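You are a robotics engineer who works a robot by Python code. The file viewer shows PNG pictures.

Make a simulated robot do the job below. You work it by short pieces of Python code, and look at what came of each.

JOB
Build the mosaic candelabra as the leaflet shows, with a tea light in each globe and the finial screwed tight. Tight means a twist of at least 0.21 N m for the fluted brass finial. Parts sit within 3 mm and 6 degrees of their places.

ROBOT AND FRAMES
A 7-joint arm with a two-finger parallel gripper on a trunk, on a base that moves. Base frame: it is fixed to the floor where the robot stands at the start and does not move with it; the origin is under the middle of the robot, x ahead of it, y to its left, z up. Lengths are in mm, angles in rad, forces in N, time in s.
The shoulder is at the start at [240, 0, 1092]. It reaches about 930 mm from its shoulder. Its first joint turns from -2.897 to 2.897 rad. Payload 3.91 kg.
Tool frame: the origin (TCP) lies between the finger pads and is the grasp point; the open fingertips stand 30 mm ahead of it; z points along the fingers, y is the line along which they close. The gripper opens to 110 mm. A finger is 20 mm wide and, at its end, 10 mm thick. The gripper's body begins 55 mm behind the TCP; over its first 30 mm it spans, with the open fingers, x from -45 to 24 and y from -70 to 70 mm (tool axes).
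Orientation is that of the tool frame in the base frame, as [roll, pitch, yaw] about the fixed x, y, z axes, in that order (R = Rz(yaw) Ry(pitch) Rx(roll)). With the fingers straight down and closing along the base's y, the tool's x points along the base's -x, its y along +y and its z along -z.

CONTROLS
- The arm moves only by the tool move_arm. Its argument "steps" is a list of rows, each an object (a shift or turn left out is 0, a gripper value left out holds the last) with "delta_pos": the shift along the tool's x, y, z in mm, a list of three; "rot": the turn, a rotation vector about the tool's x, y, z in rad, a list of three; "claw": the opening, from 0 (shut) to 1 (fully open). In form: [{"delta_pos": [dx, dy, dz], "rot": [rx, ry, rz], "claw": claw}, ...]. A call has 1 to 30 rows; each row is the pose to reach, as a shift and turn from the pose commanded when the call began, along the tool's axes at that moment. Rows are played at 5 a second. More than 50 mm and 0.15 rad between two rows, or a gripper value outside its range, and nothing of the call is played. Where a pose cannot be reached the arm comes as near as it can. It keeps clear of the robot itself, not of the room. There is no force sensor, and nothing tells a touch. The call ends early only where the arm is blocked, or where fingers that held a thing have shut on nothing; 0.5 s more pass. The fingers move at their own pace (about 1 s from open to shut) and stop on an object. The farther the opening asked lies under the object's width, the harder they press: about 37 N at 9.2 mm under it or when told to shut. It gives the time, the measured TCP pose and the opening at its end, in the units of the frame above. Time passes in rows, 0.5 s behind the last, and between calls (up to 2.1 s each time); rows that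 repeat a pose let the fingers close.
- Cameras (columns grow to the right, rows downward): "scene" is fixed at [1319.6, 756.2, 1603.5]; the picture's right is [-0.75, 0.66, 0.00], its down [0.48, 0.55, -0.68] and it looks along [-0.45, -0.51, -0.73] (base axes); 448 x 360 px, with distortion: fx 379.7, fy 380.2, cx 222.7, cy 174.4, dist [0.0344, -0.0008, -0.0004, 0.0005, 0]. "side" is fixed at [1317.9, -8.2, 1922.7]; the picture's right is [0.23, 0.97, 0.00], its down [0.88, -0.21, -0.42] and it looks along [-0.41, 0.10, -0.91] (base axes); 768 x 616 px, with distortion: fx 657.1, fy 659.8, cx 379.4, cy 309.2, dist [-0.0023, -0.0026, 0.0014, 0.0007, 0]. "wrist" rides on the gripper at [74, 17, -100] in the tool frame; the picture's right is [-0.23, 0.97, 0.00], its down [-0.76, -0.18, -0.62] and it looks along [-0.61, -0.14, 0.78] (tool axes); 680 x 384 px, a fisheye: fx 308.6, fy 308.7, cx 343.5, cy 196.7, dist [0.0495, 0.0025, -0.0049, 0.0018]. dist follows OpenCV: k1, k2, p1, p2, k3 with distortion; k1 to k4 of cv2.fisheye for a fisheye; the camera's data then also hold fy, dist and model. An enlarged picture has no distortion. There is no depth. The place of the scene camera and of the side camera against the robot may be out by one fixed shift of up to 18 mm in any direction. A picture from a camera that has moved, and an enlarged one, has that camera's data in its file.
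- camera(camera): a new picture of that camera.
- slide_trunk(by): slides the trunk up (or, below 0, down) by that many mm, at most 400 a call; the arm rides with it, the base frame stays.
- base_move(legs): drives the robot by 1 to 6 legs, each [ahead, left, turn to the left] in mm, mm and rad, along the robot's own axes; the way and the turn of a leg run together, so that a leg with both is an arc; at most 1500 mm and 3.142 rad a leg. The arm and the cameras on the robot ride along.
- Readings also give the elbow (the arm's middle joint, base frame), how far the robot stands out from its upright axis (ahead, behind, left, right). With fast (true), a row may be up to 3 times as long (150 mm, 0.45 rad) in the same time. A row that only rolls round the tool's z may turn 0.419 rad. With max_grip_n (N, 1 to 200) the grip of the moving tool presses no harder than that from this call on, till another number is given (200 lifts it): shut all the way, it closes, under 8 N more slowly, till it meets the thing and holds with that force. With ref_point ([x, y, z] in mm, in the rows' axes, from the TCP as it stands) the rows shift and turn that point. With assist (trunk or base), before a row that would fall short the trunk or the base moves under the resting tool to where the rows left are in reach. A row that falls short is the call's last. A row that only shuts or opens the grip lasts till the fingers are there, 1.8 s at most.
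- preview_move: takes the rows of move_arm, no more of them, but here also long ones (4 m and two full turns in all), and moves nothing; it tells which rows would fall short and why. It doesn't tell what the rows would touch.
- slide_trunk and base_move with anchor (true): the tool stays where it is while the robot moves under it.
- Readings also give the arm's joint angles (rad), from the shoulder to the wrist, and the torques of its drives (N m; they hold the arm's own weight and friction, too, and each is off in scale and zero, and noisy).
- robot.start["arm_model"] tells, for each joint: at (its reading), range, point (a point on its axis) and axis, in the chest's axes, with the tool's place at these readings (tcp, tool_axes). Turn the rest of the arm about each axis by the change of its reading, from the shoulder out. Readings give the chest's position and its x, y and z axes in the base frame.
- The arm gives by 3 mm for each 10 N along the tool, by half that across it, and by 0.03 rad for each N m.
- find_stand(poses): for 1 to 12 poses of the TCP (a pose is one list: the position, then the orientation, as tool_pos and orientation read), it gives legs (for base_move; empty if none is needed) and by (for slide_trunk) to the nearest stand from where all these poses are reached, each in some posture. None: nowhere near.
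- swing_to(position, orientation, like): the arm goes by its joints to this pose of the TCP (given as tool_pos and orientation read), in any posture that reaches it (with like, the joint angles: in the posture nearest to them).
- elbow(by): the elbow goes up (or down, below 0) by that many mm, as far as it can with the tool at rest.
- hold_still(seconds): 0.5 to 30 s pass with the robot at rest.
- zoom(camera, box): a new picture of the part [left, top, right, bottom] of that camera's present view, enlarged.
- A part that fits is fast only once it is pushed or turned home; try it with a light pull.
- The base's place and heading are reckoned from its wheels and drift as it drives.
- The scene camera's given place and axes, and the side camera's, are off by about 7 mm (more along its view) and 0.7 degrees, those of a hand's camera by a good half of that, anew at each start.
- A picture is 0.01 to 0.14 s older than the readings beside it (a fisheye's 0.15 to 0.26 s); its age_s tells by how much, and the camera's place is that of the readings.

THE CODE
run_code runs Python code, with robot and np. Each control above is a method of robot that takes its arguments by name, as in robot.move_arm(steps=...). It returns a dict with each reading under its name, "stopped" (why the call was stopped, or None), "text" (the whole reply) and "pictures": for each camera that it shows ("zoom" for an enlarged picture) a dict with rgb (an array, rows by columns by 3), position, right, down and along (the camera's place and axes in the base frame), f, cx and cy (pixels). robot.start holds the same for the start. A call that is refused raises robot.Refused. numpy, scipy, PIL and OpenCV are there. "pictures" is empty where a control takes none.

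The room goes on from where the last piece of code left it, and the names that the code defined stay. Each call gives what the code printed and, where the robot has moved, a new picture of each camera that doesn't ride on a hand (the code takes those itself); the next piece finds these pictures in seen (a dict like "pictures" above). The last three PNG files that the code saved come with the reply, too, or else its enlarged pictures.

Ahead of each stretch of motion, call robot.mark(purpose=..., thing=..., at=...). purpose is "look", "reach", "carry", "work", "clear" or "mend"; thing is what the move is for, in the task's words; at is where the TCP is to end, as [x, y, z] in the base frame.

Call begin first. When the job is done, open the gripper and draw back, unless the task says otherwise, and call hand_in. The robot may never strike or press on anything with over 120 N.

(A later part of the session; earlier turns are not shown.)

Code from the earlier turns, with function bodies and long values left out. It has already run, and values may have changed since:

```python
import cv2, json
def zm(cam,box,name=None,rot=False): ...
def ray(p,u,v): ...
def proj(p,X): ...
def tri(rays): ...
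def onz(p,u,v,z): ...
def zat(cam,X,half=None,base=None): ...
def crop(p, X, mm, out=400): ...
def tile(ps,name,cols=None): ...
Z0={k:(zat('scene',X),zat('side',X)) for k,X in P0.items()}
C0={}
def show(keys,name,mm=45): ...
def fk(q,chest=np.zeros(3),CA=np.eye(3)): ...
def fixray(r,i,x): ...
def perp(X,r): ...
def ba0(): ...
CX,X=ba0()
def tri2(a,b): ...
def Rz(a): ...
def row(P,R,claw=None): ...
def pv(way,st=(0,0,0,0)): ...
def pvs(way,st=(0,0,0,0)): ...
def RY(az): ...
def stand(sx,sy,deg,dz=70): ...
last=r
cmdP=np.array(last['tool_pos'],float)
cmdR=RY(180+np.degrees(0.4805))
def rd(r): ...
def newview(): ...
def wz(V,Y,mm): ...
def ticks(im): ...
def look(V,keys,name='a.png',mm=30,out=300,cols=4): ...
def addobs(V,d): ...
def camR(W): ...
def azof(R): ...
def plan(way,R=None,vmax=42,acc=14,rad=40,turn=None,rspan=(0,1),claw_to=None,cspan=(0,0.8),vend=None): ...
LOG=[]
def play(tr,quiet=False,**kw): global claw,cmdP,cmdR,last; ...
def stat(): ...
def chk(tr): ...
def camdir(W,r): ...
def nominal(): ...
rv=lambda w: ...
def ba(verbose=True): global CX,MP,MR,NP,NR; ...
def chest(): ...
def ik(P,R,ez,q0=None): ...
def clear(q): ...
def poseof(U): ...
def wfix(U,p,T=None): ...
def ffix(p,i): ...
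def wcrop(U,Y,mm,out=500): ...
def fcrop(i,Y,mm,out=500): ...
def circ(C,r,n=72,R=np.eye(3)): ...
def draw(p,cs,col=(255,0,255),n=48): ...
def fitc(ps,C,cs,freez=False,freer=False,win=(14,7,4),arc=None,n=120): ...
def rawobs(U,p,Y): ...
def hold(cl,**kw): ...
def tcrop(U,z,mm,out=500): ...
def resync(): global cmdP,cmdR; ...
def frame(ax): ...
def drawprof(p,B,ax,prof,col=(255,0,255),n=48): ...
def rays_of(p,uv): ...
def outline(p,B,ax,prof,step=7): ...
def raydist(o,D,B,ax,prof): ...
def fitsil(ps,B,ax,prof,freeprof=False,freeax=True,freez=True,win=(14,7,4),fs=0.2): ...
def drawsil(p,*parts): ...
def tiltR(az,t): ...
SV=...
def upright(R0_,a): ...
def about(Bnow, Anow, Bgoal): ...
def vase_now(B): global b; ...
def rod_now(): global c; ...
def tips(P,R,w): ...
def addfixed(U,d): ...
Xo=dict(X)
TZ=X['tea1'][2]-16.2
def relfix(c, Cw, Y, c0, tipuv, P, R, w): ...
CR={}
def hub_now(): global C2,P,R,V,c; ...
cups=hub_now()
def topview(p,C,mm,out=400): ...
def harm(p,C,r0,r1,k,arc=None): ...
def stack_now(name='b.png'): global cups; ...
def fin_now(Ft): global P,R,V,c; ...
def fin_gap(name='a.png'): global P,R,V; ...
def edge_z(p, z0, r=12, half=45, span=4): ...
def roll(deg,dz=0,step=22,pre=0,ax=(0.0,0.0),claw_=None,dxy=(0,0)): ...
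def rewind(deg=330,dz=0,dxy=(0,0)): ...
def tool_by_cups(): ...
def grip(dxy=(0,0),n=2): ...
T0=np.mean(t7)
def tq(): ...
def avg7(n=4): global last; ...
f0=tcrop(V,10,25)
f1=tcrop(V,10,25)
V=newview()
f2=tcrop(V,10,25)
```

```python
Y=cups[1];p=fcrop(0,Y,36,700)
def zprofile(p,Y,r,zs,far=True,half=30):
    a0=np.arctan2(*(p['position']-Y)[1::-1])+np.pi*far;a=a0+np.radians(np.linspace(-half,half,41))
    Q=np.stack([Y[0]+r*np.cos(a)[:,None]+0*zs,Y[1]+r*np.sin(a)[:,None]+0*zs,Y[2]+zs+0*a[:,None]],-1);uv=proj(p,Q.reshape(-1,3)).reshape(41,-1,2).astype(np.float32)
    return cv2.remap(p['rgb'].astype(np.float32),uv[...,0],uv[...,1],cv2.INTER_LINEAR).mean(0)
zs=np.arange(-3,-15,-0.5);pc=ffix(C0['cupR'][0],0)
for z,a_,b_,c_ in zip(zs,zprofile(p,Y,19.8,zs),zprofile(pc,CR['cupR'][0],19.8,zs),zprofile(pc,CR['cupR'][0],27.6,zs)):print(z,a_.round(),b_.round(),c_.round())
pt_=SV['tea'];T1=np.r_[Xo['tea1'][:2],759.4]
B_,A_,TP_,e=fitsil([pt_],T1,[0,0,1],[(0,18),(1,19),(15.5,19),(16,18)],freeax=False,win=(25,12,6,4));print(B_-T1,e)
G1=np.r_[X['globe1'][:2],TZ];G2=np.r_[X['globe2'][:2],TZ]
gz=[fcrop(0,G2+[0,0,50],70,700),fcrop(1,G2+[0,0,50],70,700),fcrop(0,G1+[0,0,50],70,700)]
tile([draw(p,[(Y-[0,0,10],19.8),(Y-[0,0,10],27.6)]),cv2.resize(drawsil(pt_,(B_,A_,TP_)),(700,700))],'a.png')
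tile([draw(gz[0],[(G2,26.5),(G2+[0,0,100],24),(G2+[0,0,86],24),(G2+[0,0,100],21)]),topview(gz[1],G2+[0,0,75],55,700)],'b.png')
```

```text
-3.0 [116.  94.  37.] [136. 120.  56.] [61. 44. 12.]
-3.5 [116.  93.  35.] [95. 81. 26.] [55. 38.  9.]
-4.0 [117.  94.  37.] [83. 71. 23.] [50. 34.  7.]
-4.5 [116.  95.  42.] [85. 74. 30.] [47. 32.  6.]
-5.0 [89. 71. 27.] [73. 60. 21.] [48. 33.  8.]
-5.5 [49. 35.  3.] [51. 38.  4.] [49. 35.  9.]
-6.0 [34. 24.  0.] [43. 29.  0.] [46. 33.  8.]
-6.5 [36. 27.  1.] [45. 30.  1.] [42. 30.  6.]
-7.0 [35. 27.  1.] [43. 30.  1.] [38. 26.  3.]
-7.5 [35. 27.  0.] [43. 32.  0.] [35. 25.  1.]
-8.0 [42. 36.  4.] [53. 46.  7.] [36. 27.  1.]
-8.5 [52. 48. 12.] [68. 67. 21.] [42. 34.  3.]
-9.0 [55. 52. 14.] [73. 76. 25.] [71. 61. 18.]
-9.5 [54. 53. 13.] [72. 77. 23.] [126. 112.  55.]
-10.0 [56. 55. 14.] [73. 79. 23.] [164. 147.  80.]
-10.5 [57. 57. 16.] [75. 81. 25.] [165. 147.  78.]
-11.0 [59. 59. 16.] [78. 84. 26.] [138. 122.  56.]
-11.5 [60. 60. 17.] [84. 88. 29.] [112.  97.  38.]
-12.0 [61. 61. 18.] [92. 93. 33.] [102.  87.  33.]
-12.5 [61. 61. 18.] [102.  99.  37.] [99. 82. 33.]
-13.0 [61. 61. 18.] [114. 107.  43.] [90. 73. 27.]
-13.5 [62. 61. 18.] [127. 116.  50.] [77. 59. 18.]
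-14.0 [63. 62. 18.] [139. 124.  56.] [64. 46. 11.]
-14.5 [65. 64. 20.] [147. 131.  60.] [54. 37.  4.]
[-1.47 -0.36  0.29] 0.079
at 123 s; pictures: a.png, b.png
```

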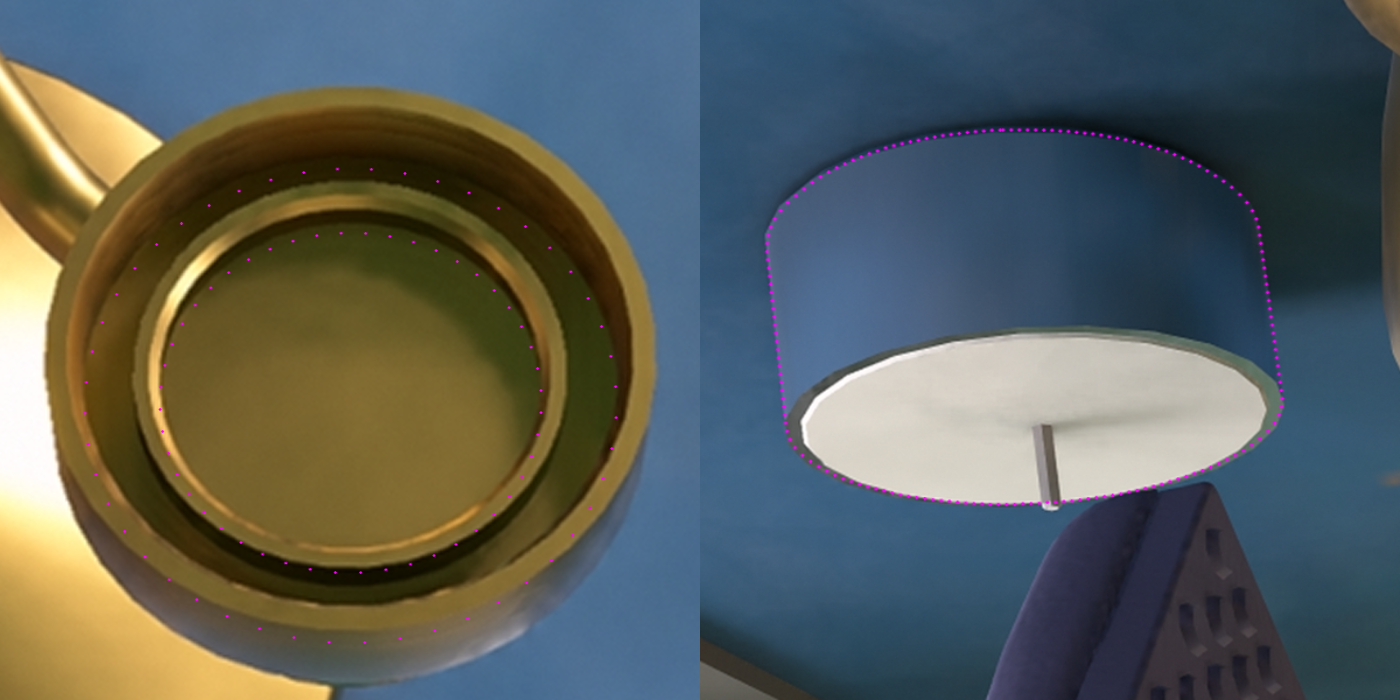

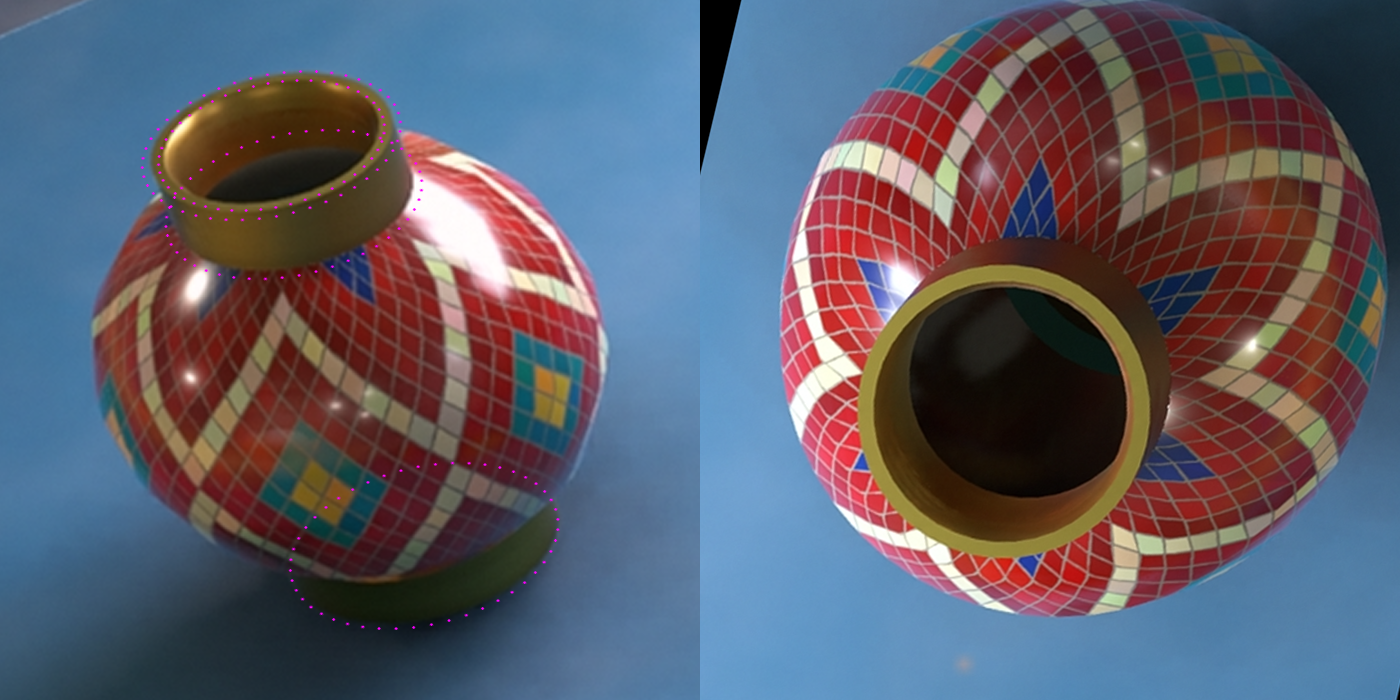

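```python
robot.mark(purpose='clear',thing='fluted brass finial',at=(cmdP+[0,0,80]).tolist())
hold(0.5)
assert last['grip_width']>45
def tea_fixed(k):
    ps=[fcrop(i,X[k],30,400) for i in (0,1)];return fitc(ps,X[k],[(0,18.0)],freez=True,freer=True,win=(6,3))
T=X['tea2'];print(T,tea_fixed('tea2'),X['tea1'],tea_fixed('tea1'))
robot.mark(purpose='reach',thing='tea light',at=(T+[0,0,22.5]).tolist())
tr=plan([cmdP+[0,0,85],(1050,150,1035),T+[0,0,150],T+[0,0,50]],RY(0),rad=[35,90,50],rspan=(0.2,0.7))
t=chk(tr);assert t.startswith('every'),t
print([np.round(t_[0]).tolist() for t_ in tr])
play(tr)
TEA=np.array([(0,18),(1,19),(15.5,19),(16,18)])
V=newview();P,R=poseof(V);print(P-cmdP)
c=wcrop(V,T,30);c0=fcrop(0,T+[0,0,10],60)
tile([drawsil(c,(T-[0,0,16],[0,0,1],TEA)),draw(c0,[(T,18)]+tips(P,R,last['grip_width']))],'a.png')
stack_now()
```

```text
t 123.6 cmd [1083.44  357.48  970.74] az -34.0 err [ 0.56  1.22 -1.44] rot(mrad) [2.47 5.11 1.41] grip 55.1 
  q [-0.723, 1.679, 1.669, 1.332, 1.442, 1.504, 0.473] tau [1.95, 25.07, -10.75, -1.89, 0.04, 0.25, 0.12] elbow [720.0, 366.2, 1195.2] chest [473.2, -1.3, 1159.7]
[1045.68  129.02  775.01] (array([1045.21,  128.87,  774.33]), array([17.72]), 0.45) [888.09 216.91 775.05] (array([887.69, 216.77, 774.74]), array([17.64]), 0.44)
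[[1083.0, 357.0, 978.0], [1083.0, 357.0, 997.0], [1083.0, 357.0, 1029.0], [1079.0, 330.0, 1053.0], [1073.0, 291.0, 1049.0], [1066.0, 252.0, 1045.0], [1060.0, 213.0, 1040.0], [1054.0, 176.0, 1027.0], [1049.0, 147.0, 1001.0], [1047.0, 136.0, 963.0], [1046.0, 131.0, 923.0], [1046.0, 129.0, 884.0], [1046.0, 129.0, 852.0], [1046.0, 129.0, 832.0], [1046.0, 129.0, 825.0]]
t 127.0 cmd [1045.68  129.02  825.01] az 0.0 err [ 1.32 -1.52 -1.21] rot(mrad) [ 3.59 -1.    2.  ] grip 55.1 
  q [-0.541, 1.585, 1.922, 1.775, 1.632, 1.227, -0.764] tau [0.81, 21.89, -10.85, -1.25, 0.28, 0.33, 0.16] elbow [777.6, 332.2, 1156.4] chest [473.2, -1.3, 1159.9]
[ 1.07 -0.5  -1.36]
cup [1090.95  252.14  939.06] 0.26
cup [1077.18  462.17  938.92] 0.29
mid [1084.06  357.16  938.99] az 93.75310450555267
at 127 s; pictures: scene, side, w.png, a.png, b.png
```

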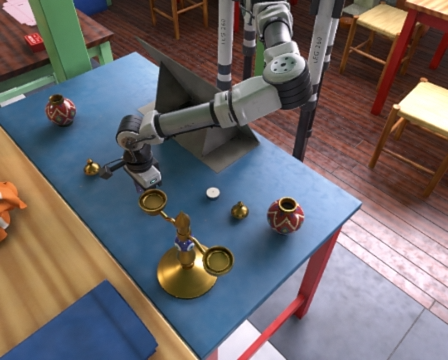

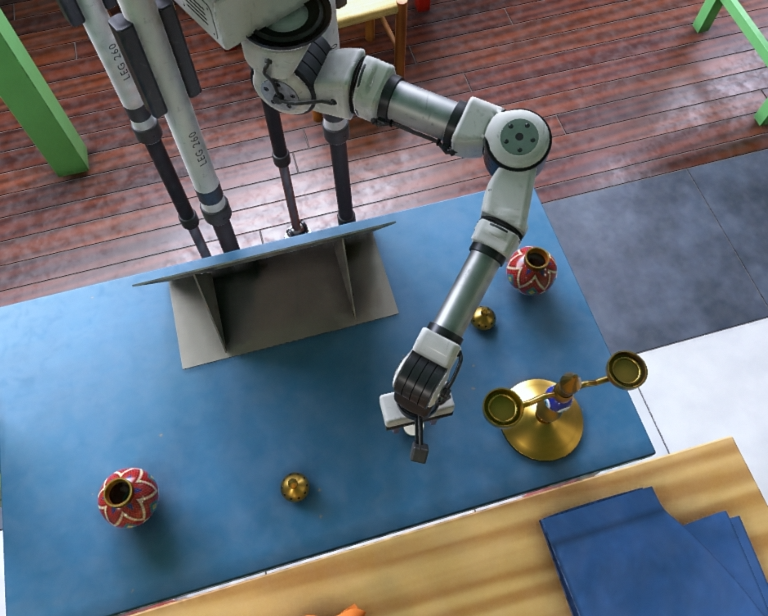

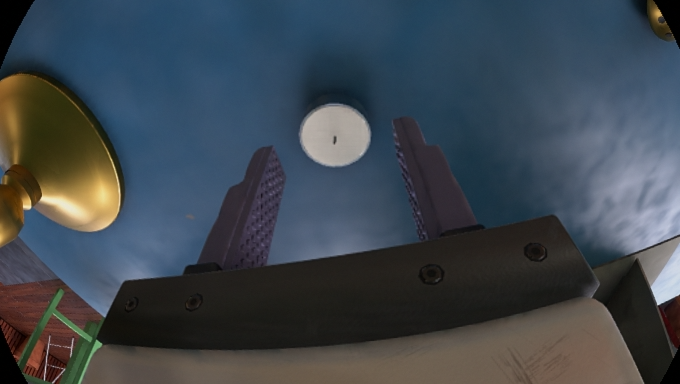

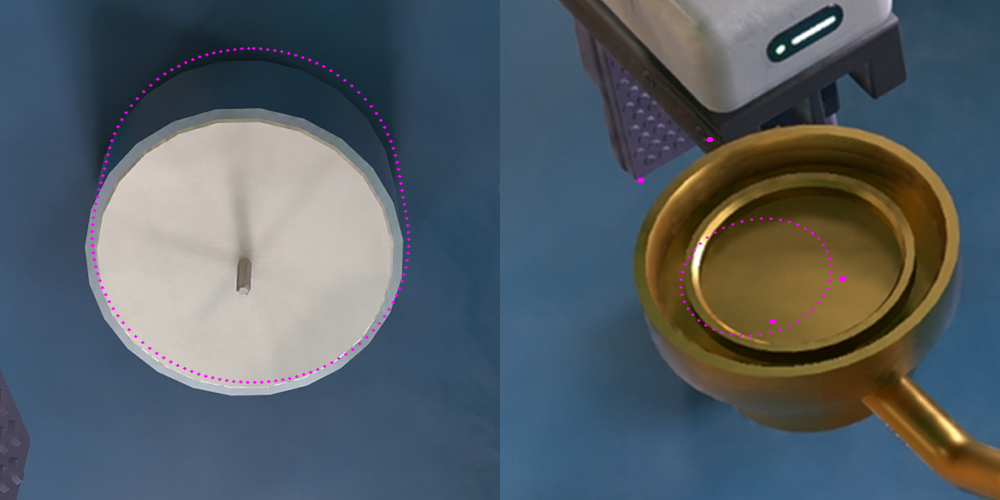

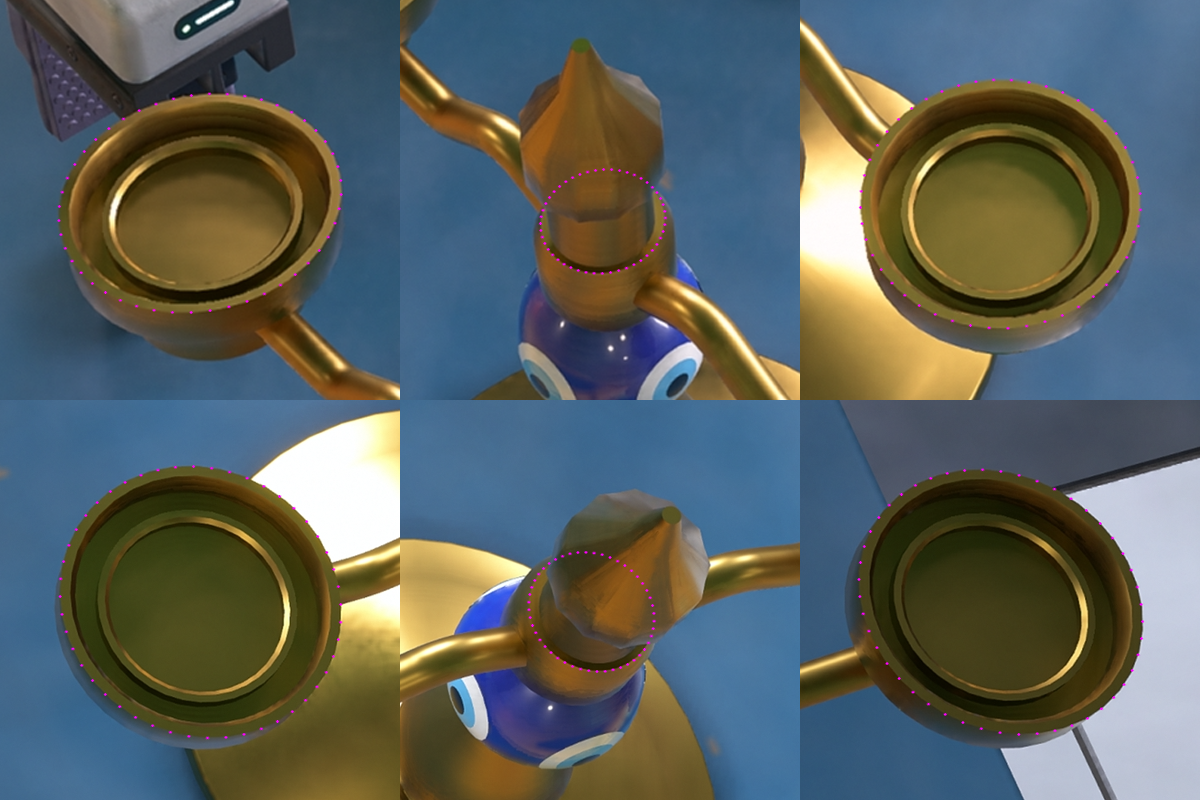

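```python
def tea_w(c,T0_):
    g=c['rgb'].astype(float);u,v=proj(c,T0_)[0];ref=np.median(g[int(v)+40:int(v)+70,int(u)+40:int(u)+70].reshape(-1,3),0)
    m=((g[...,0]>0.72*ref[0])&(g[...,0]/(g[...,2]+1)>0.9*ref[0]/ref[2])).astype(np.uint8);m=cv2.morphologyEx(m,cv2.MORPH_OPEN,np.ones((9,9)))
    cn=max(cv2.findContours(m,cv2.RETR_EXTERNAL,cv2.CHAIN_APPROX_NONE)[0],key=cv2.contourArea);el=cv2.fitEllipse(cn)
    C,rs,e=fitc(c,onz(c,*el[0],T0_[2]),[(0,18.9)],win=(8,5));C2,rs,e=fitc(c,C,[(0,18.9)],freez=True,win=(4,3));print('tea',C,C2,e);return C,C2
C,C2=tea_w(c,T-[0,0,0.3]);Cm=(C+C2)/2
assert np.linalg.norm(Cm-T)<4
G=cmdP+(Cm+[0,0,22]-P)
play(plan([G+[0,0,15],G],acc=8,vend=6,rad=8),quiet=True)
play([(cmdP,cmdR,0.30)]*3)
V=newview();P,R=poseof(V);Y=P+R@[0,0,22];c=wcrop(V,Y,30);C,C2=tea_w(c,Y);Ct=R.T@(C2-P);print('in tool',Ct)
tile([draw(c,[(C2,18.9)])],'a.png')
```

```text
tea [1044.36  130.14  774.71] [1045.03  129.88  776.48] 0.27
t 129.7 cmd [1043.63  130.51  798.95] az 0.0 err [ 1.47 -0.41 -1.55] rot(mrad) [ 3.59 -1.    2.  ] grip 36.7 
  q [-0.536, 1.55, 1.96, 1.754, 1.67, 1.196, -0.763] tau [1.18, 21.75, -10.52, -1.66, 0.1, 0.29, 0.19] elbow [779.0, 331.6, 1141.5] chest [473.2, -1.3, 1159.8]
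tea [1044.44  130.94  775.86] [1044.51  130.92  776.  ] 0.26
in tool [ 0.81  0.09 21.87]
at 130 s; pictures: scene, side, w.png, a.png
```

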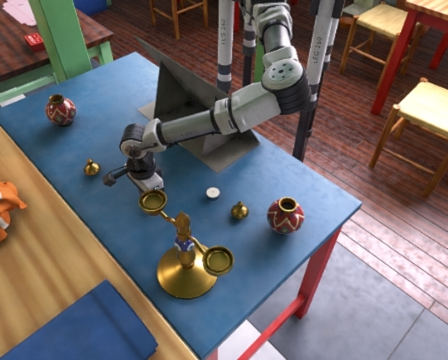

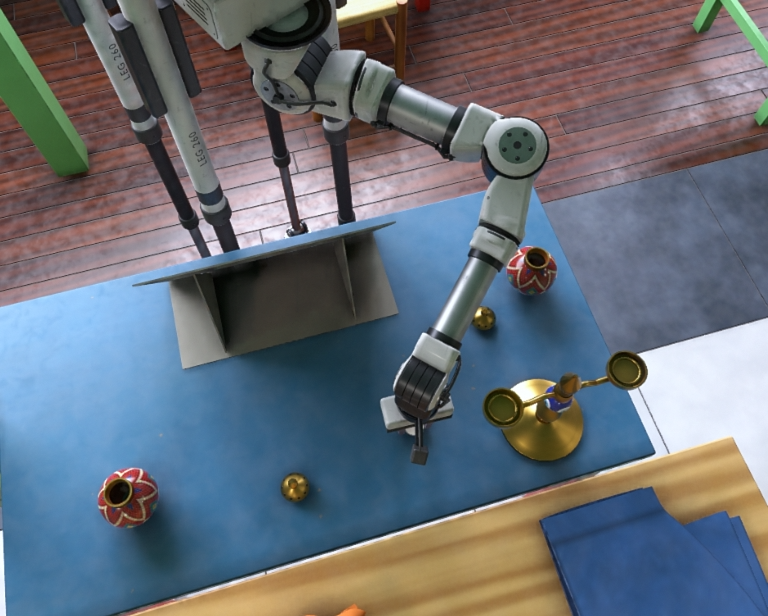

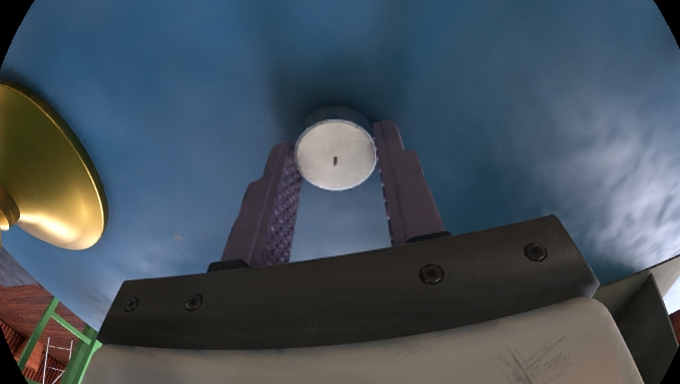

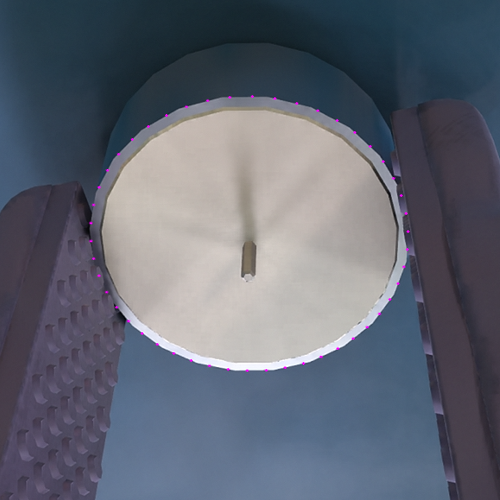

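```python
K=cups[0]
robot.mark(purpose='carry',thing='tea light',at=(K+[0,0,31]).tolist())
tr=plan([np.r_[cmdP[:2],1002],K+[-1.5,0,52]],RY(25),rad=70,acc=8,vmax=36,rspan=(0.35,0.95))
t=chk(tr);assert t.startswith('every'),t
play(tr)
def over_cup(K):
    global V,P,R,C2,Kw,Kw2,Ct
    V=newview();P,R=poseof(V);Y=P+R@Ct;c=wcrop(V,Y,30);C2,_,e=fitc(c,Y,[(0,18.9)],freez=True,win=(5,3));Ct=R.T@(C2-P);print('tea',C2,'in tool',Ct,e)
    c2=wcrop(V,K,42);Kw,_,e=fitc(c2,K,[(0,31.5),(0,29.1)],win=(7,6,5,3),arc=(azof(R)-15,115));Kw2,_,e2=fitc(c2,Kw,[(0,31.5),(0,29.1)],freez=True,win=(4,3),arc=(azof(R)-15,115));print('cup',Kw,e,Kw2,e2)
    c0=fcrop(0,K+[0,0,15],45);Cs,_,e=fitc(c0,C2+(K-Kw),[(0,17.65)],win=(8,5,3));print('scene tea',Cs,e,'cup',K)
    print('shift wrist',(Kw-C2)[:2],(Kw2-C2),'scene',(K-Cs)[:2])
    tile([draw(c,[(C2,18.9)]),draw(c2,[(Kw2,31.5),(Kw2,29.1)]),draw(c0,[(Cs,17.65),(K,31.5)])],'a.png')
over_cup(K)
```

```text
t 132.7 cmd [1089.45  252.14  991.06] az 25.0 err [ 1.15 -0.44 -0.16] rot(mrad) [ 4.1  -0.3  -1.33] grip 36.7 
  q [-0.649, 1.777, 1.7, 1.529, 1.361, 1.456, -0.812] tau [-0.03, 24.24, -10.37, -2.86, 0.18, 0.16, 0.15] elbow [742.0, 348.5, 1230.5] chest [473.0, -0.9, 1162.2]
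tea [1090.2   252.08  968.92] in tool [ 0.79  0.08 21.93] 0.29
cup [1090.2   252.72  939.06] 0.42 [1090.44  252.73  940.08] 0.25
scene tea [1091.16  252.44  968.92] 0.37 cup [1090.95  252.14  939.06]
shift wrist [-0.    0.64] [  0.25   0.65 -28.84] scene [-0.2 -0.3]
at 133 s; pictures: scene, side, w.png, a.png
```

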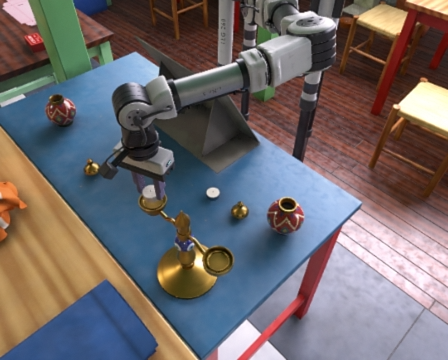

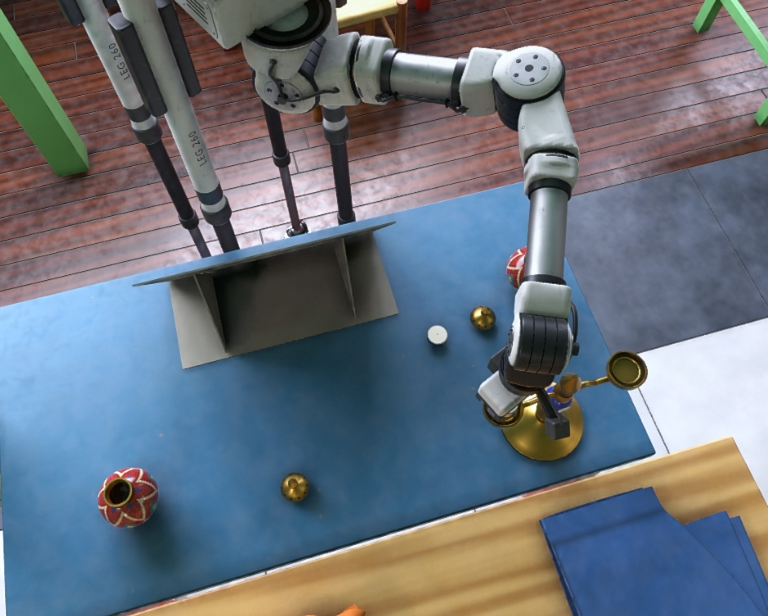

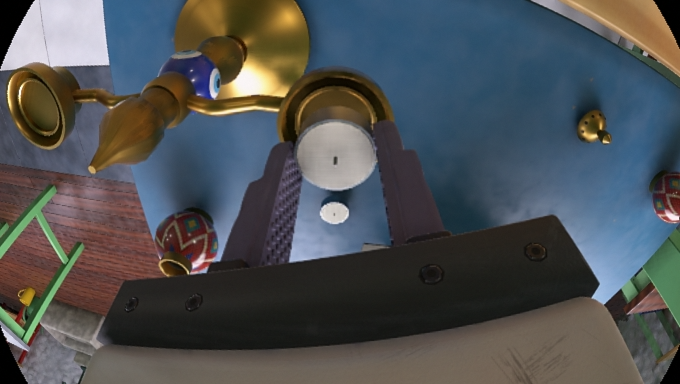

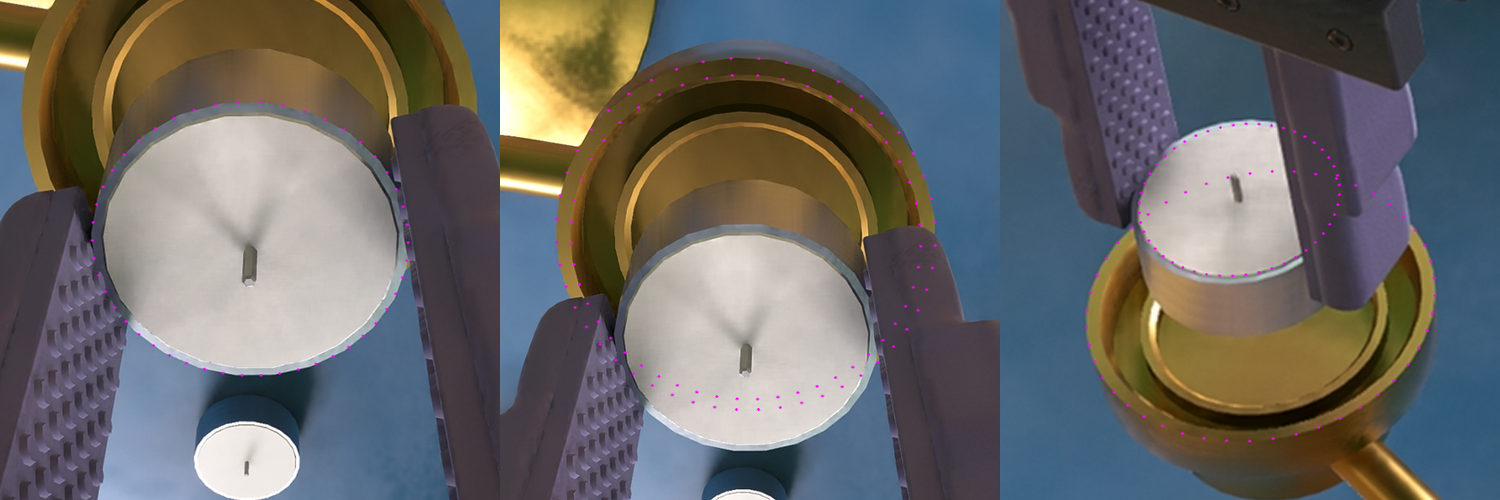

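```python
play(plan([cmdP+[0.1,0.35,-20.5]],acc=6,vend=3))
V=newview();P,R=poseof(V);Y=P+R@Ct;c=wcrop(V,Y,40);C2,_,e=fitc(c,Y,[(0,18.9)],freez=True,win=(4,3));print('in tool',R.T@(C2-P),e,C2)
im0=draw(c,[(C2,18.9)]);tile([im0],'a.png')
assert np.linalg.norm(R.T@(C2-P)-Ct)<1.2 and abs(P[2]-cmdP[2])<2.2
robot.mark(purpose='clear',thing='tea light',at=(cmdP+[0,0,35]).tolist())
hold(0.48)
assert last['grip_width']>44
T=np.array([887.7,216.8,774.9])
robot.mark(purpose='reach',thing='second tea light',at=(T+[0,0,22]).tolist())
tr=plan([cmdP+[0,0,42],(940,226,1000),T+[0,0,130],T+[-1,0,50]],RY(25),rad=[28,90,50])
t=chk(tr);assert t.startswith('every'),t
play(tr)
V=newview();P,R=poseof(V);c=wcrop(V,T,30);C,C2=tea_w(c,T)
def tea_in(K):
    ps=[fcrop(i,K,42) for i in (0,1)];Cc,_,e=fitc(ps,K+[0,0,7.7],[(0,17.67)],freez=True,win=(10,6,3));print('tea in cup',Cc-K,e);return [draw(p,[(Cc,17.67)]) for p in ps]
tile([draw(c,[(C2,18.9)])]+tea_in(K),'b.png')
```

```text
t 134.2 cmd [1089.55  252.49  970.56] az 25.0 err [-0.25  0.21 -0.66] rot(mrad) [ 3.2  -0.72  0.67] grip 36.7 
  q [-0.649, 1.751, 1.724, 1.532, 1.386, 1.428, -0.815] tau [1.19, 23.3, -9.8, -2.28, 0.26, 0.32, 0.14] elbow [744.8, 350.3, 1223.5] chest [473.0, -0.9, 1162.2]
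in tool [ 0.79  0.04 22.02] 0.26 [1090.29  254.01  947.73]
t 135.0 cmd [1089.55  252.49  970.56] az 25.0 err [-0.35  0.31 -0.76] rot(mrad) [ 3.62 -1.62  0.67] grip 52.9 
  q [-0.649, 1.751, 1.724, 1.532, 1.386, 1.428, -0.815] tau [1.42, 23.52, -11.15, -1.96, 0.11, 0.29, 0.18] elbow [744.8, 350.3, 1223.5] chest [473.0, -0.9, 1162.2]
t 137.8 cmd [886.7 216.8 824.9] az 25.0 err [ 0.6  0.6 -0.9] rot(mrad) [ 3.2  -0.72  0.67] grip 52.9 
  q [-1.038, 1.651, 2.0, 2.197, 1.766, 1.18, -1.14] tau [1.0, 18.27, -9.56, -0.3, 0.19, 0.3, 0.15] elbow [615.6, 406.2, 1173.5] chest [472.6, -1.5, 1159.1]
tea [887.46 218.42 774.9 ] [887.01 218.36 773.83] 0.26
tea in cup [-0.38  0.38  9.22] 0.49
at 138 s; pictures: scene, side, a.png, w.png, b.png
```

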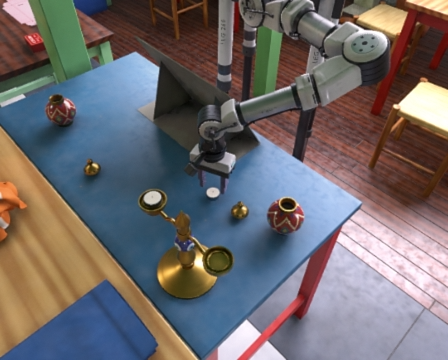

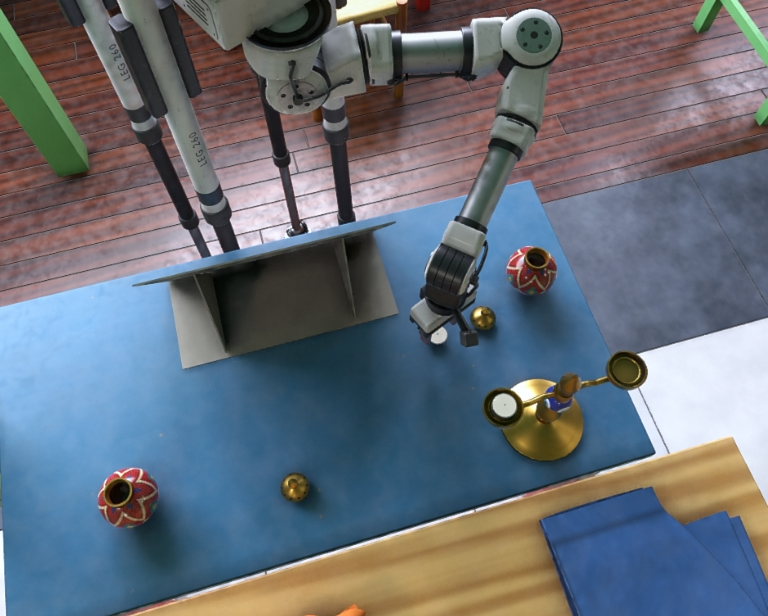

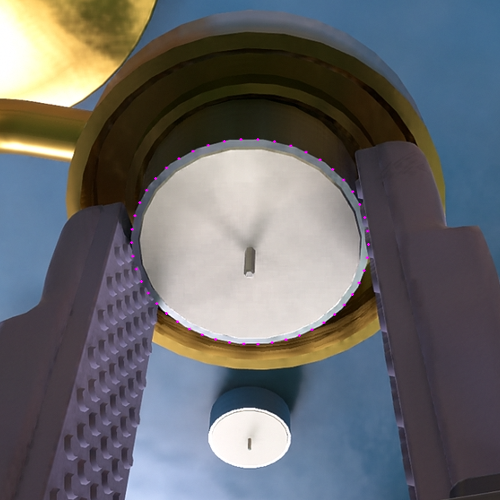

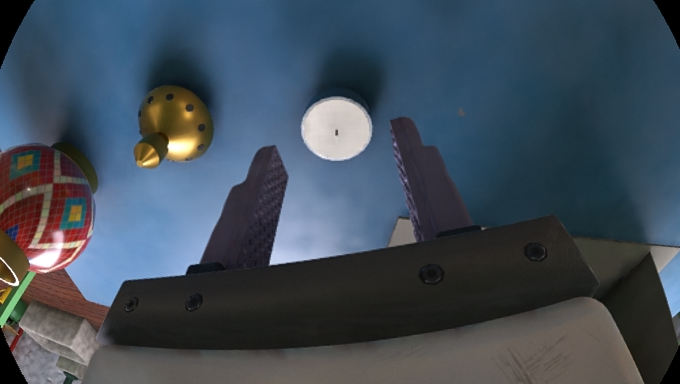

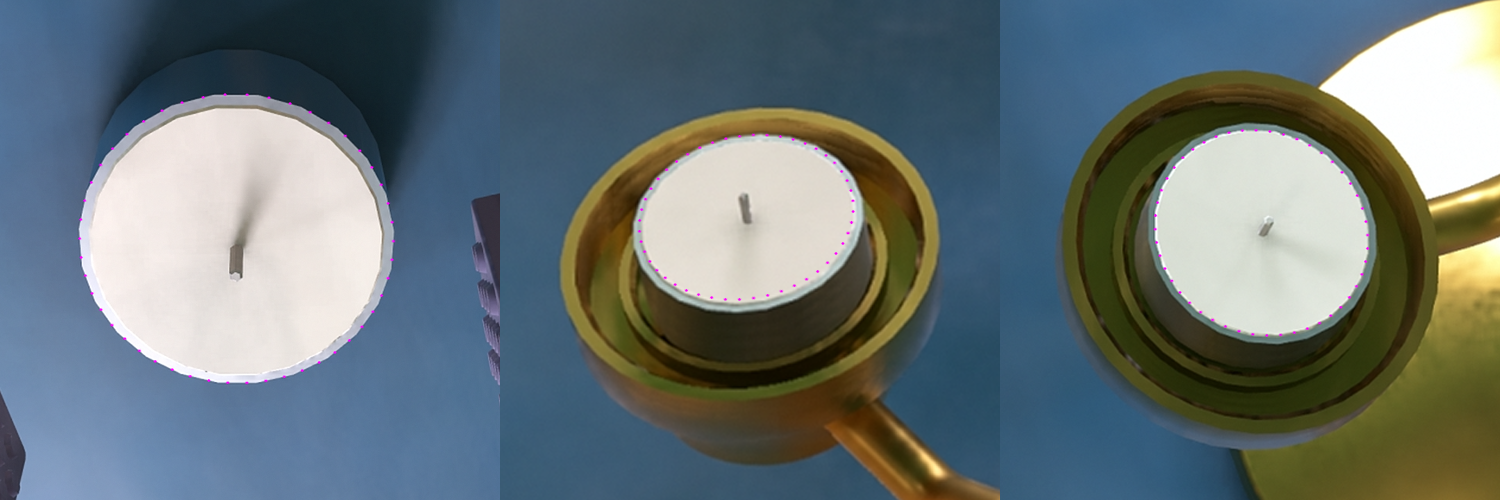

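```python
def tea_in(K):
    ps=[fcrop(i,K,42) for i in (0,1)];Cc,_,e=fitc(ps,K+[0,0,7.7],[(0,18.9)],freez=True,win=(6,4,3));print('tea in cup',Cc-K,e);return [draw(p,[(Cc,18.9)]) for p in ps]
tile(tea_in(K),'b.png')
G=cmdP+((C+C2)/2+[0,0,22]-P)
play(plan([G+[0,0,15],G],acc=8,vend=6,rad=8),quiet=True)
play([(cmdP,cmdR,0.30)]*3)
V=newview();P,R=poseof(V);Y=P+R@[0,0,22];c=wcrop(V,Y,30);C,C2=tea_w(c,Y);Ct=R.T@(C2-P);print('in tool',Ct)
assert 35.5<last['grip_width']<37.3 and np.linalg.norm(Ct-[0,0,22])<2.2
K=cups[1]
robot.mark(purpose='carry',thing='second tea light',at=(K+[0,0,31]).tolist())
tr=plan([cmdP+[0,0,110],(965,400,1010),K+[-1.5,-0.5,52]],RY(25),rad=[70,80],acc=8,vmax=36)
t=chk(tr);assert t.startswith('every'),t
play(tr)
over_cup(K)
```

```text
tea in cup [-0.43  0.77  8.03] 0.49
t 140.1 cmd [887.42 217.05 797.31] az 25.0 err [ 0.28  0.15 -1.71] rot(mrad) [ 3.62 -1.62  0.67] grip 37.0 
  q [-1.021, 1.607, 2.056, 2.164, 1.829, 1.154, -1.147] tau [1.1, 18.13, -8.34, -0.23, 0.15, 0.28, 0.23] elbow [617.8, 400.9, 1157.9] chest [472.6, -1.5, 1159.1]
tea [886.93 216.59 773.51] [886.26 216.47 772.48] 0.8
in tool [-1.19  0.39 23.02]
t 143.9 cmd [1075.68  461.67  990.92] az 25.0 err [ 0.72 -1.37  2.08] rot(mrad) [ 3.2  -0.72  0.67] grip 37.0 
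  q [-0.703, 1.735, 1.745, 1.025, 1.342, 1.508, -0.257] tau [1.07, 27.31, -8.76, -2.68, 0.25, 0.27, 0.14] elbow [730.9, 362.6, 1211.3] chest [472.6, -1.5, 1159.1]
tea [1074.09  460.06  969.2 ] in tool [-1.58  0.31 23.33] 0.88
cup [1077.67  462.04  938.92] 0.48 [1077.92  462.03  939.97] 0.26
scene tea [1075.21  460.53  969.2 ] 0.37 cup [1077.18  462.17  938.92]
shift wrist [3.59 1.98] [  3.83   1.98 -29.23] scene [1.96 1.65]
at 144 s; pictures: scene, side, b.png, w.png, a.png
```

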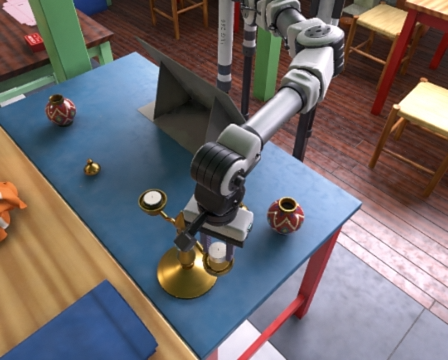

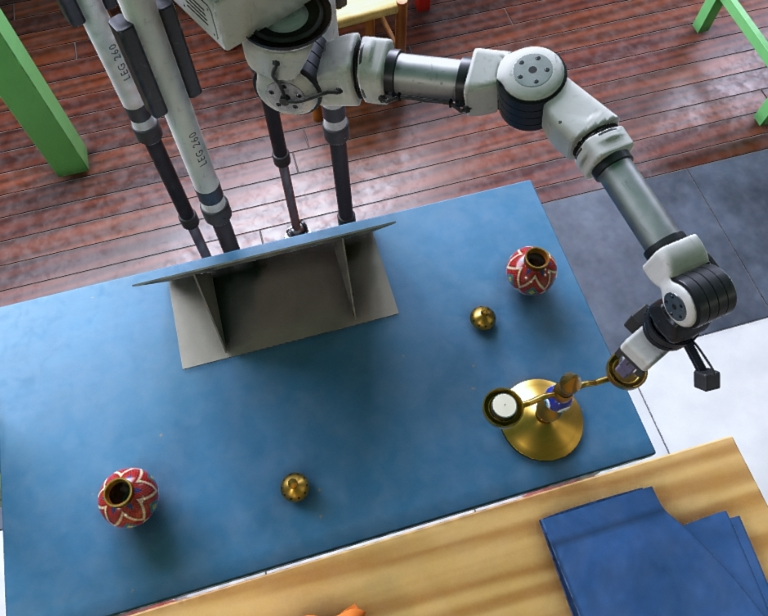

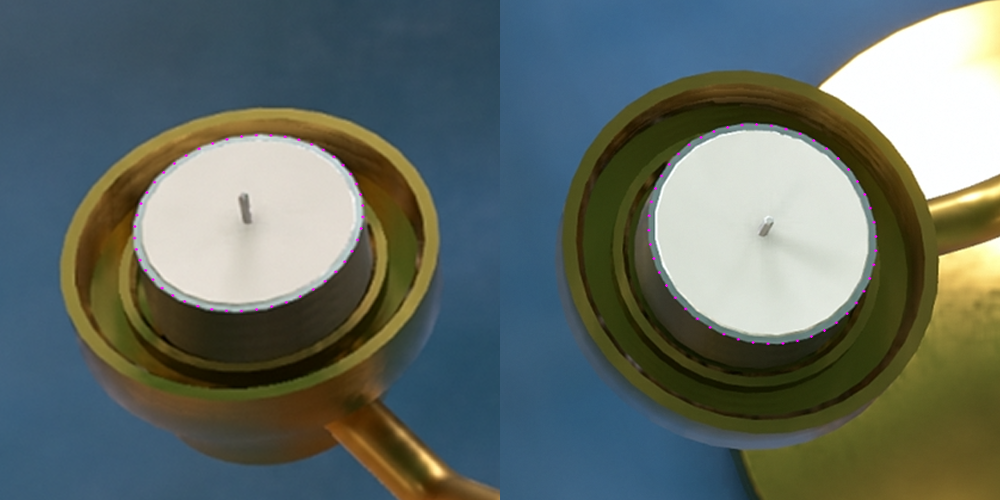

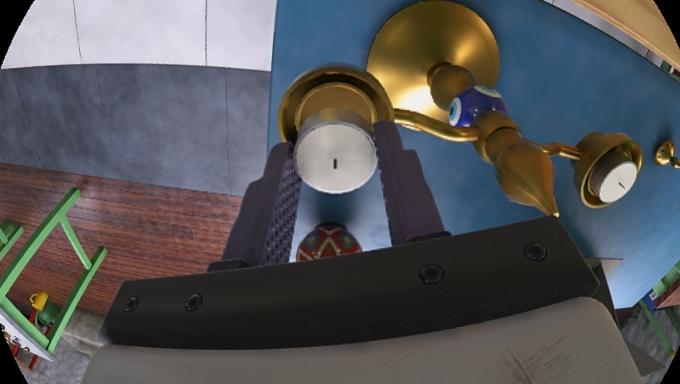

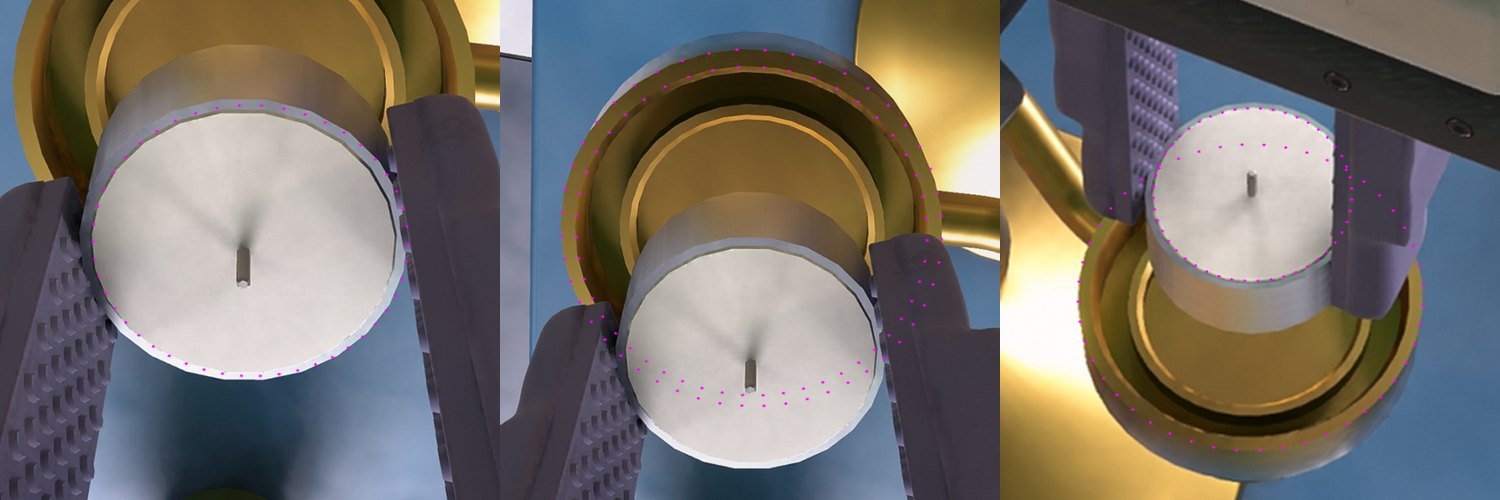

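```python
Y=P+R@[0,0,21];c=wcrop(V,Y,30)
best=[]
for z in (19.5,20.5,21.5,22.5):
    for x in (-0.5,0,0.5,1,1.5):
        C2,_,e=fitc(c,P+R@[x,0,z],[(0,18.9)],freez=True,win=(3,3));best.append((e,(R.T@(C2-P)).round(2).tolist()))
best.sort();print(best[:6]);Ct=np.array(best[0][1])
C2=P+R@Ct;print(Kw-C2,Kw2-C2)
c0=fcrop(0,K+[0,0,15],45);Cs,_,e=fitc(c0,C2+(K-Kw2),[(0,17.65)],win=(8,5,3));print('scene',K-Cs,e)
tile([draw(c,[(C2,18.9)]),draw(c0,[(Cs,17.65)])],'a.png')
```

```text
[(0.29, [1.04, 0.08, 19.4]), (0.3, [1.19, 0.13, 19.21]), (0.32, [1.18, 0.13, 19.23]), (0.33, [1.17, 0.12, 19.26]), (0.35, [1.11, 0.15, 19.34]), (0.36, [1.14, 0.1, 19.28])]
[  1.32   0.67 -34.21] [  1.56   0.67 -33.16]
scene [  0.86   0.27 -33.16] 0.45
at 144 s; pictures: a.png
```

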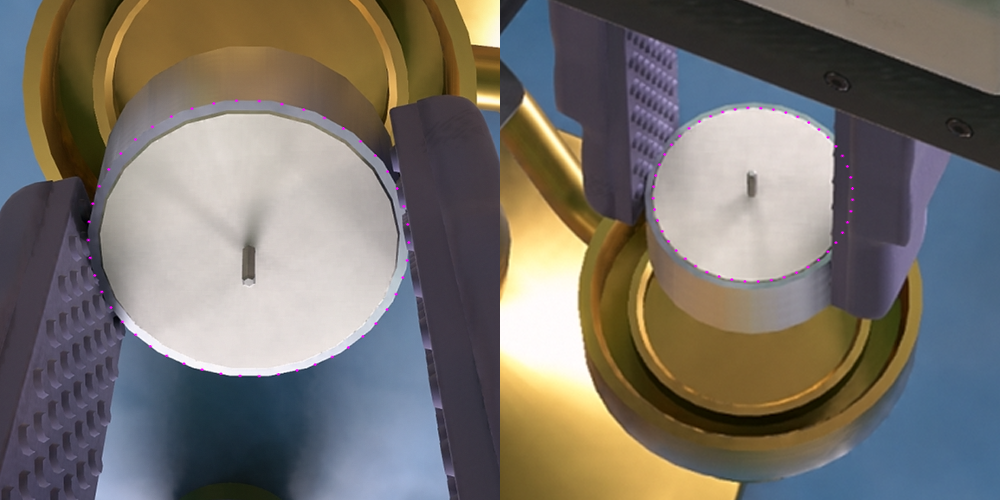

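```python
play(plan([cmdP+[1.35,0.55,-10],cmdP+[1.35,0.55,-22.6]],acc=6,vend=3,rad=5))
V=newview();P,R=poseof(V);Y=P+R@Ct;c=wcrop(V,Y,42);C2,_,e=fitc(c,Y,[(0,18.9)],freez=True,win=(3,3));print('in tool',R.T@(C2-P),e,C2)
Kw2,_,e2=fitc(c,C2-[0,0,11],[(0,31.5),(0,29.1)],freez=True,win=(5,4,3));print(Kw2-C2,e2)
c0=fcrop(0,K+[0,0,8],42);Cs,_,e=fitc(c0,K+(C2-Kw2),[(0,17.65)],win=(5,3));print('scene',K-Cs,e)
tile([draw(c,[(C2,18.9),(Kw2,31.5)]),draw(c0,[(Cs,17.65)])],'a.png')
# globes: neck size and pattern
GL={}
for k in ('globe1','globe2'):
    ps=[ffix(p,i) for i,p in enumerate(Z0[k])];ps=[crop(p,X[k]-[0,0,20],50,500) for p in ps]
    GL[k]=fitc(ps,X[k],[(0,22.5),(0,20)],freez=True,freer=True,win=(5,3));print(k,GL[k])
    a=np.radians(np.arange(360));
    for p in ps:
        uv=proj(p,circ(GL[k][0]-[0,0,16.5],26,360)).astype(np.float32);I=cv2.remap(p['rgb'].astype(np.float32),uv[:,:1],uv[:,1:],cv2.INTER_LINEAR)[:,0]
        bl=(I[:,2]>1.3*I[:,0])&(I[:,2]>1.3*I[:,1]);a0=np.arctan2(*(p['position']-X[k])[1::-1]);bl&=np.cos(a-a0)>0.2
        print('  blue points at',np.degrees(np.angle((bl*np.exp(6j*a)).sum()))/6%60,bl.sum())
```

```text
t 145.2 cmd [1077.03  462.22  968.32] az 25.0 err [-0.43 -0.72  1.28] rot(mrad) [ 3.2  -0.72  0.67] grip 37.0 
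  q [-0.696, 1.702, 1.763, 1.012, 1.36, 1.48, -0.251] tau [1.43, 26.03, -7.21, -2.68, 0.5, -0.26, 0.27] elbow [730.5, 362.6, 1201.3] chest [472.1, -1.9, 1159.3]
in tool [ 1.13  0.14 19.26] 0.25 [1077.68  463.11  950.46]
[  0.35   0.97 -10.51] 0.95
scene [  0.06   0.7  -10.51] 0.71
globe1 (array([814.21, 421.63, 858.66]), array([22.47, 19.89]), 0.24)
  blue points at 11.138560981813802 26
  blue points at 10.439253369638102 36
globe2 (array([1063.12, -361.7 ,  859.2 ]), array([22.43, 20.01]), 0.34)
  blue points at 29.49166894963152 15
  blue points at 29.879138149684763 24
at 145 s; pictures: scene, side, w.png, a.png
```

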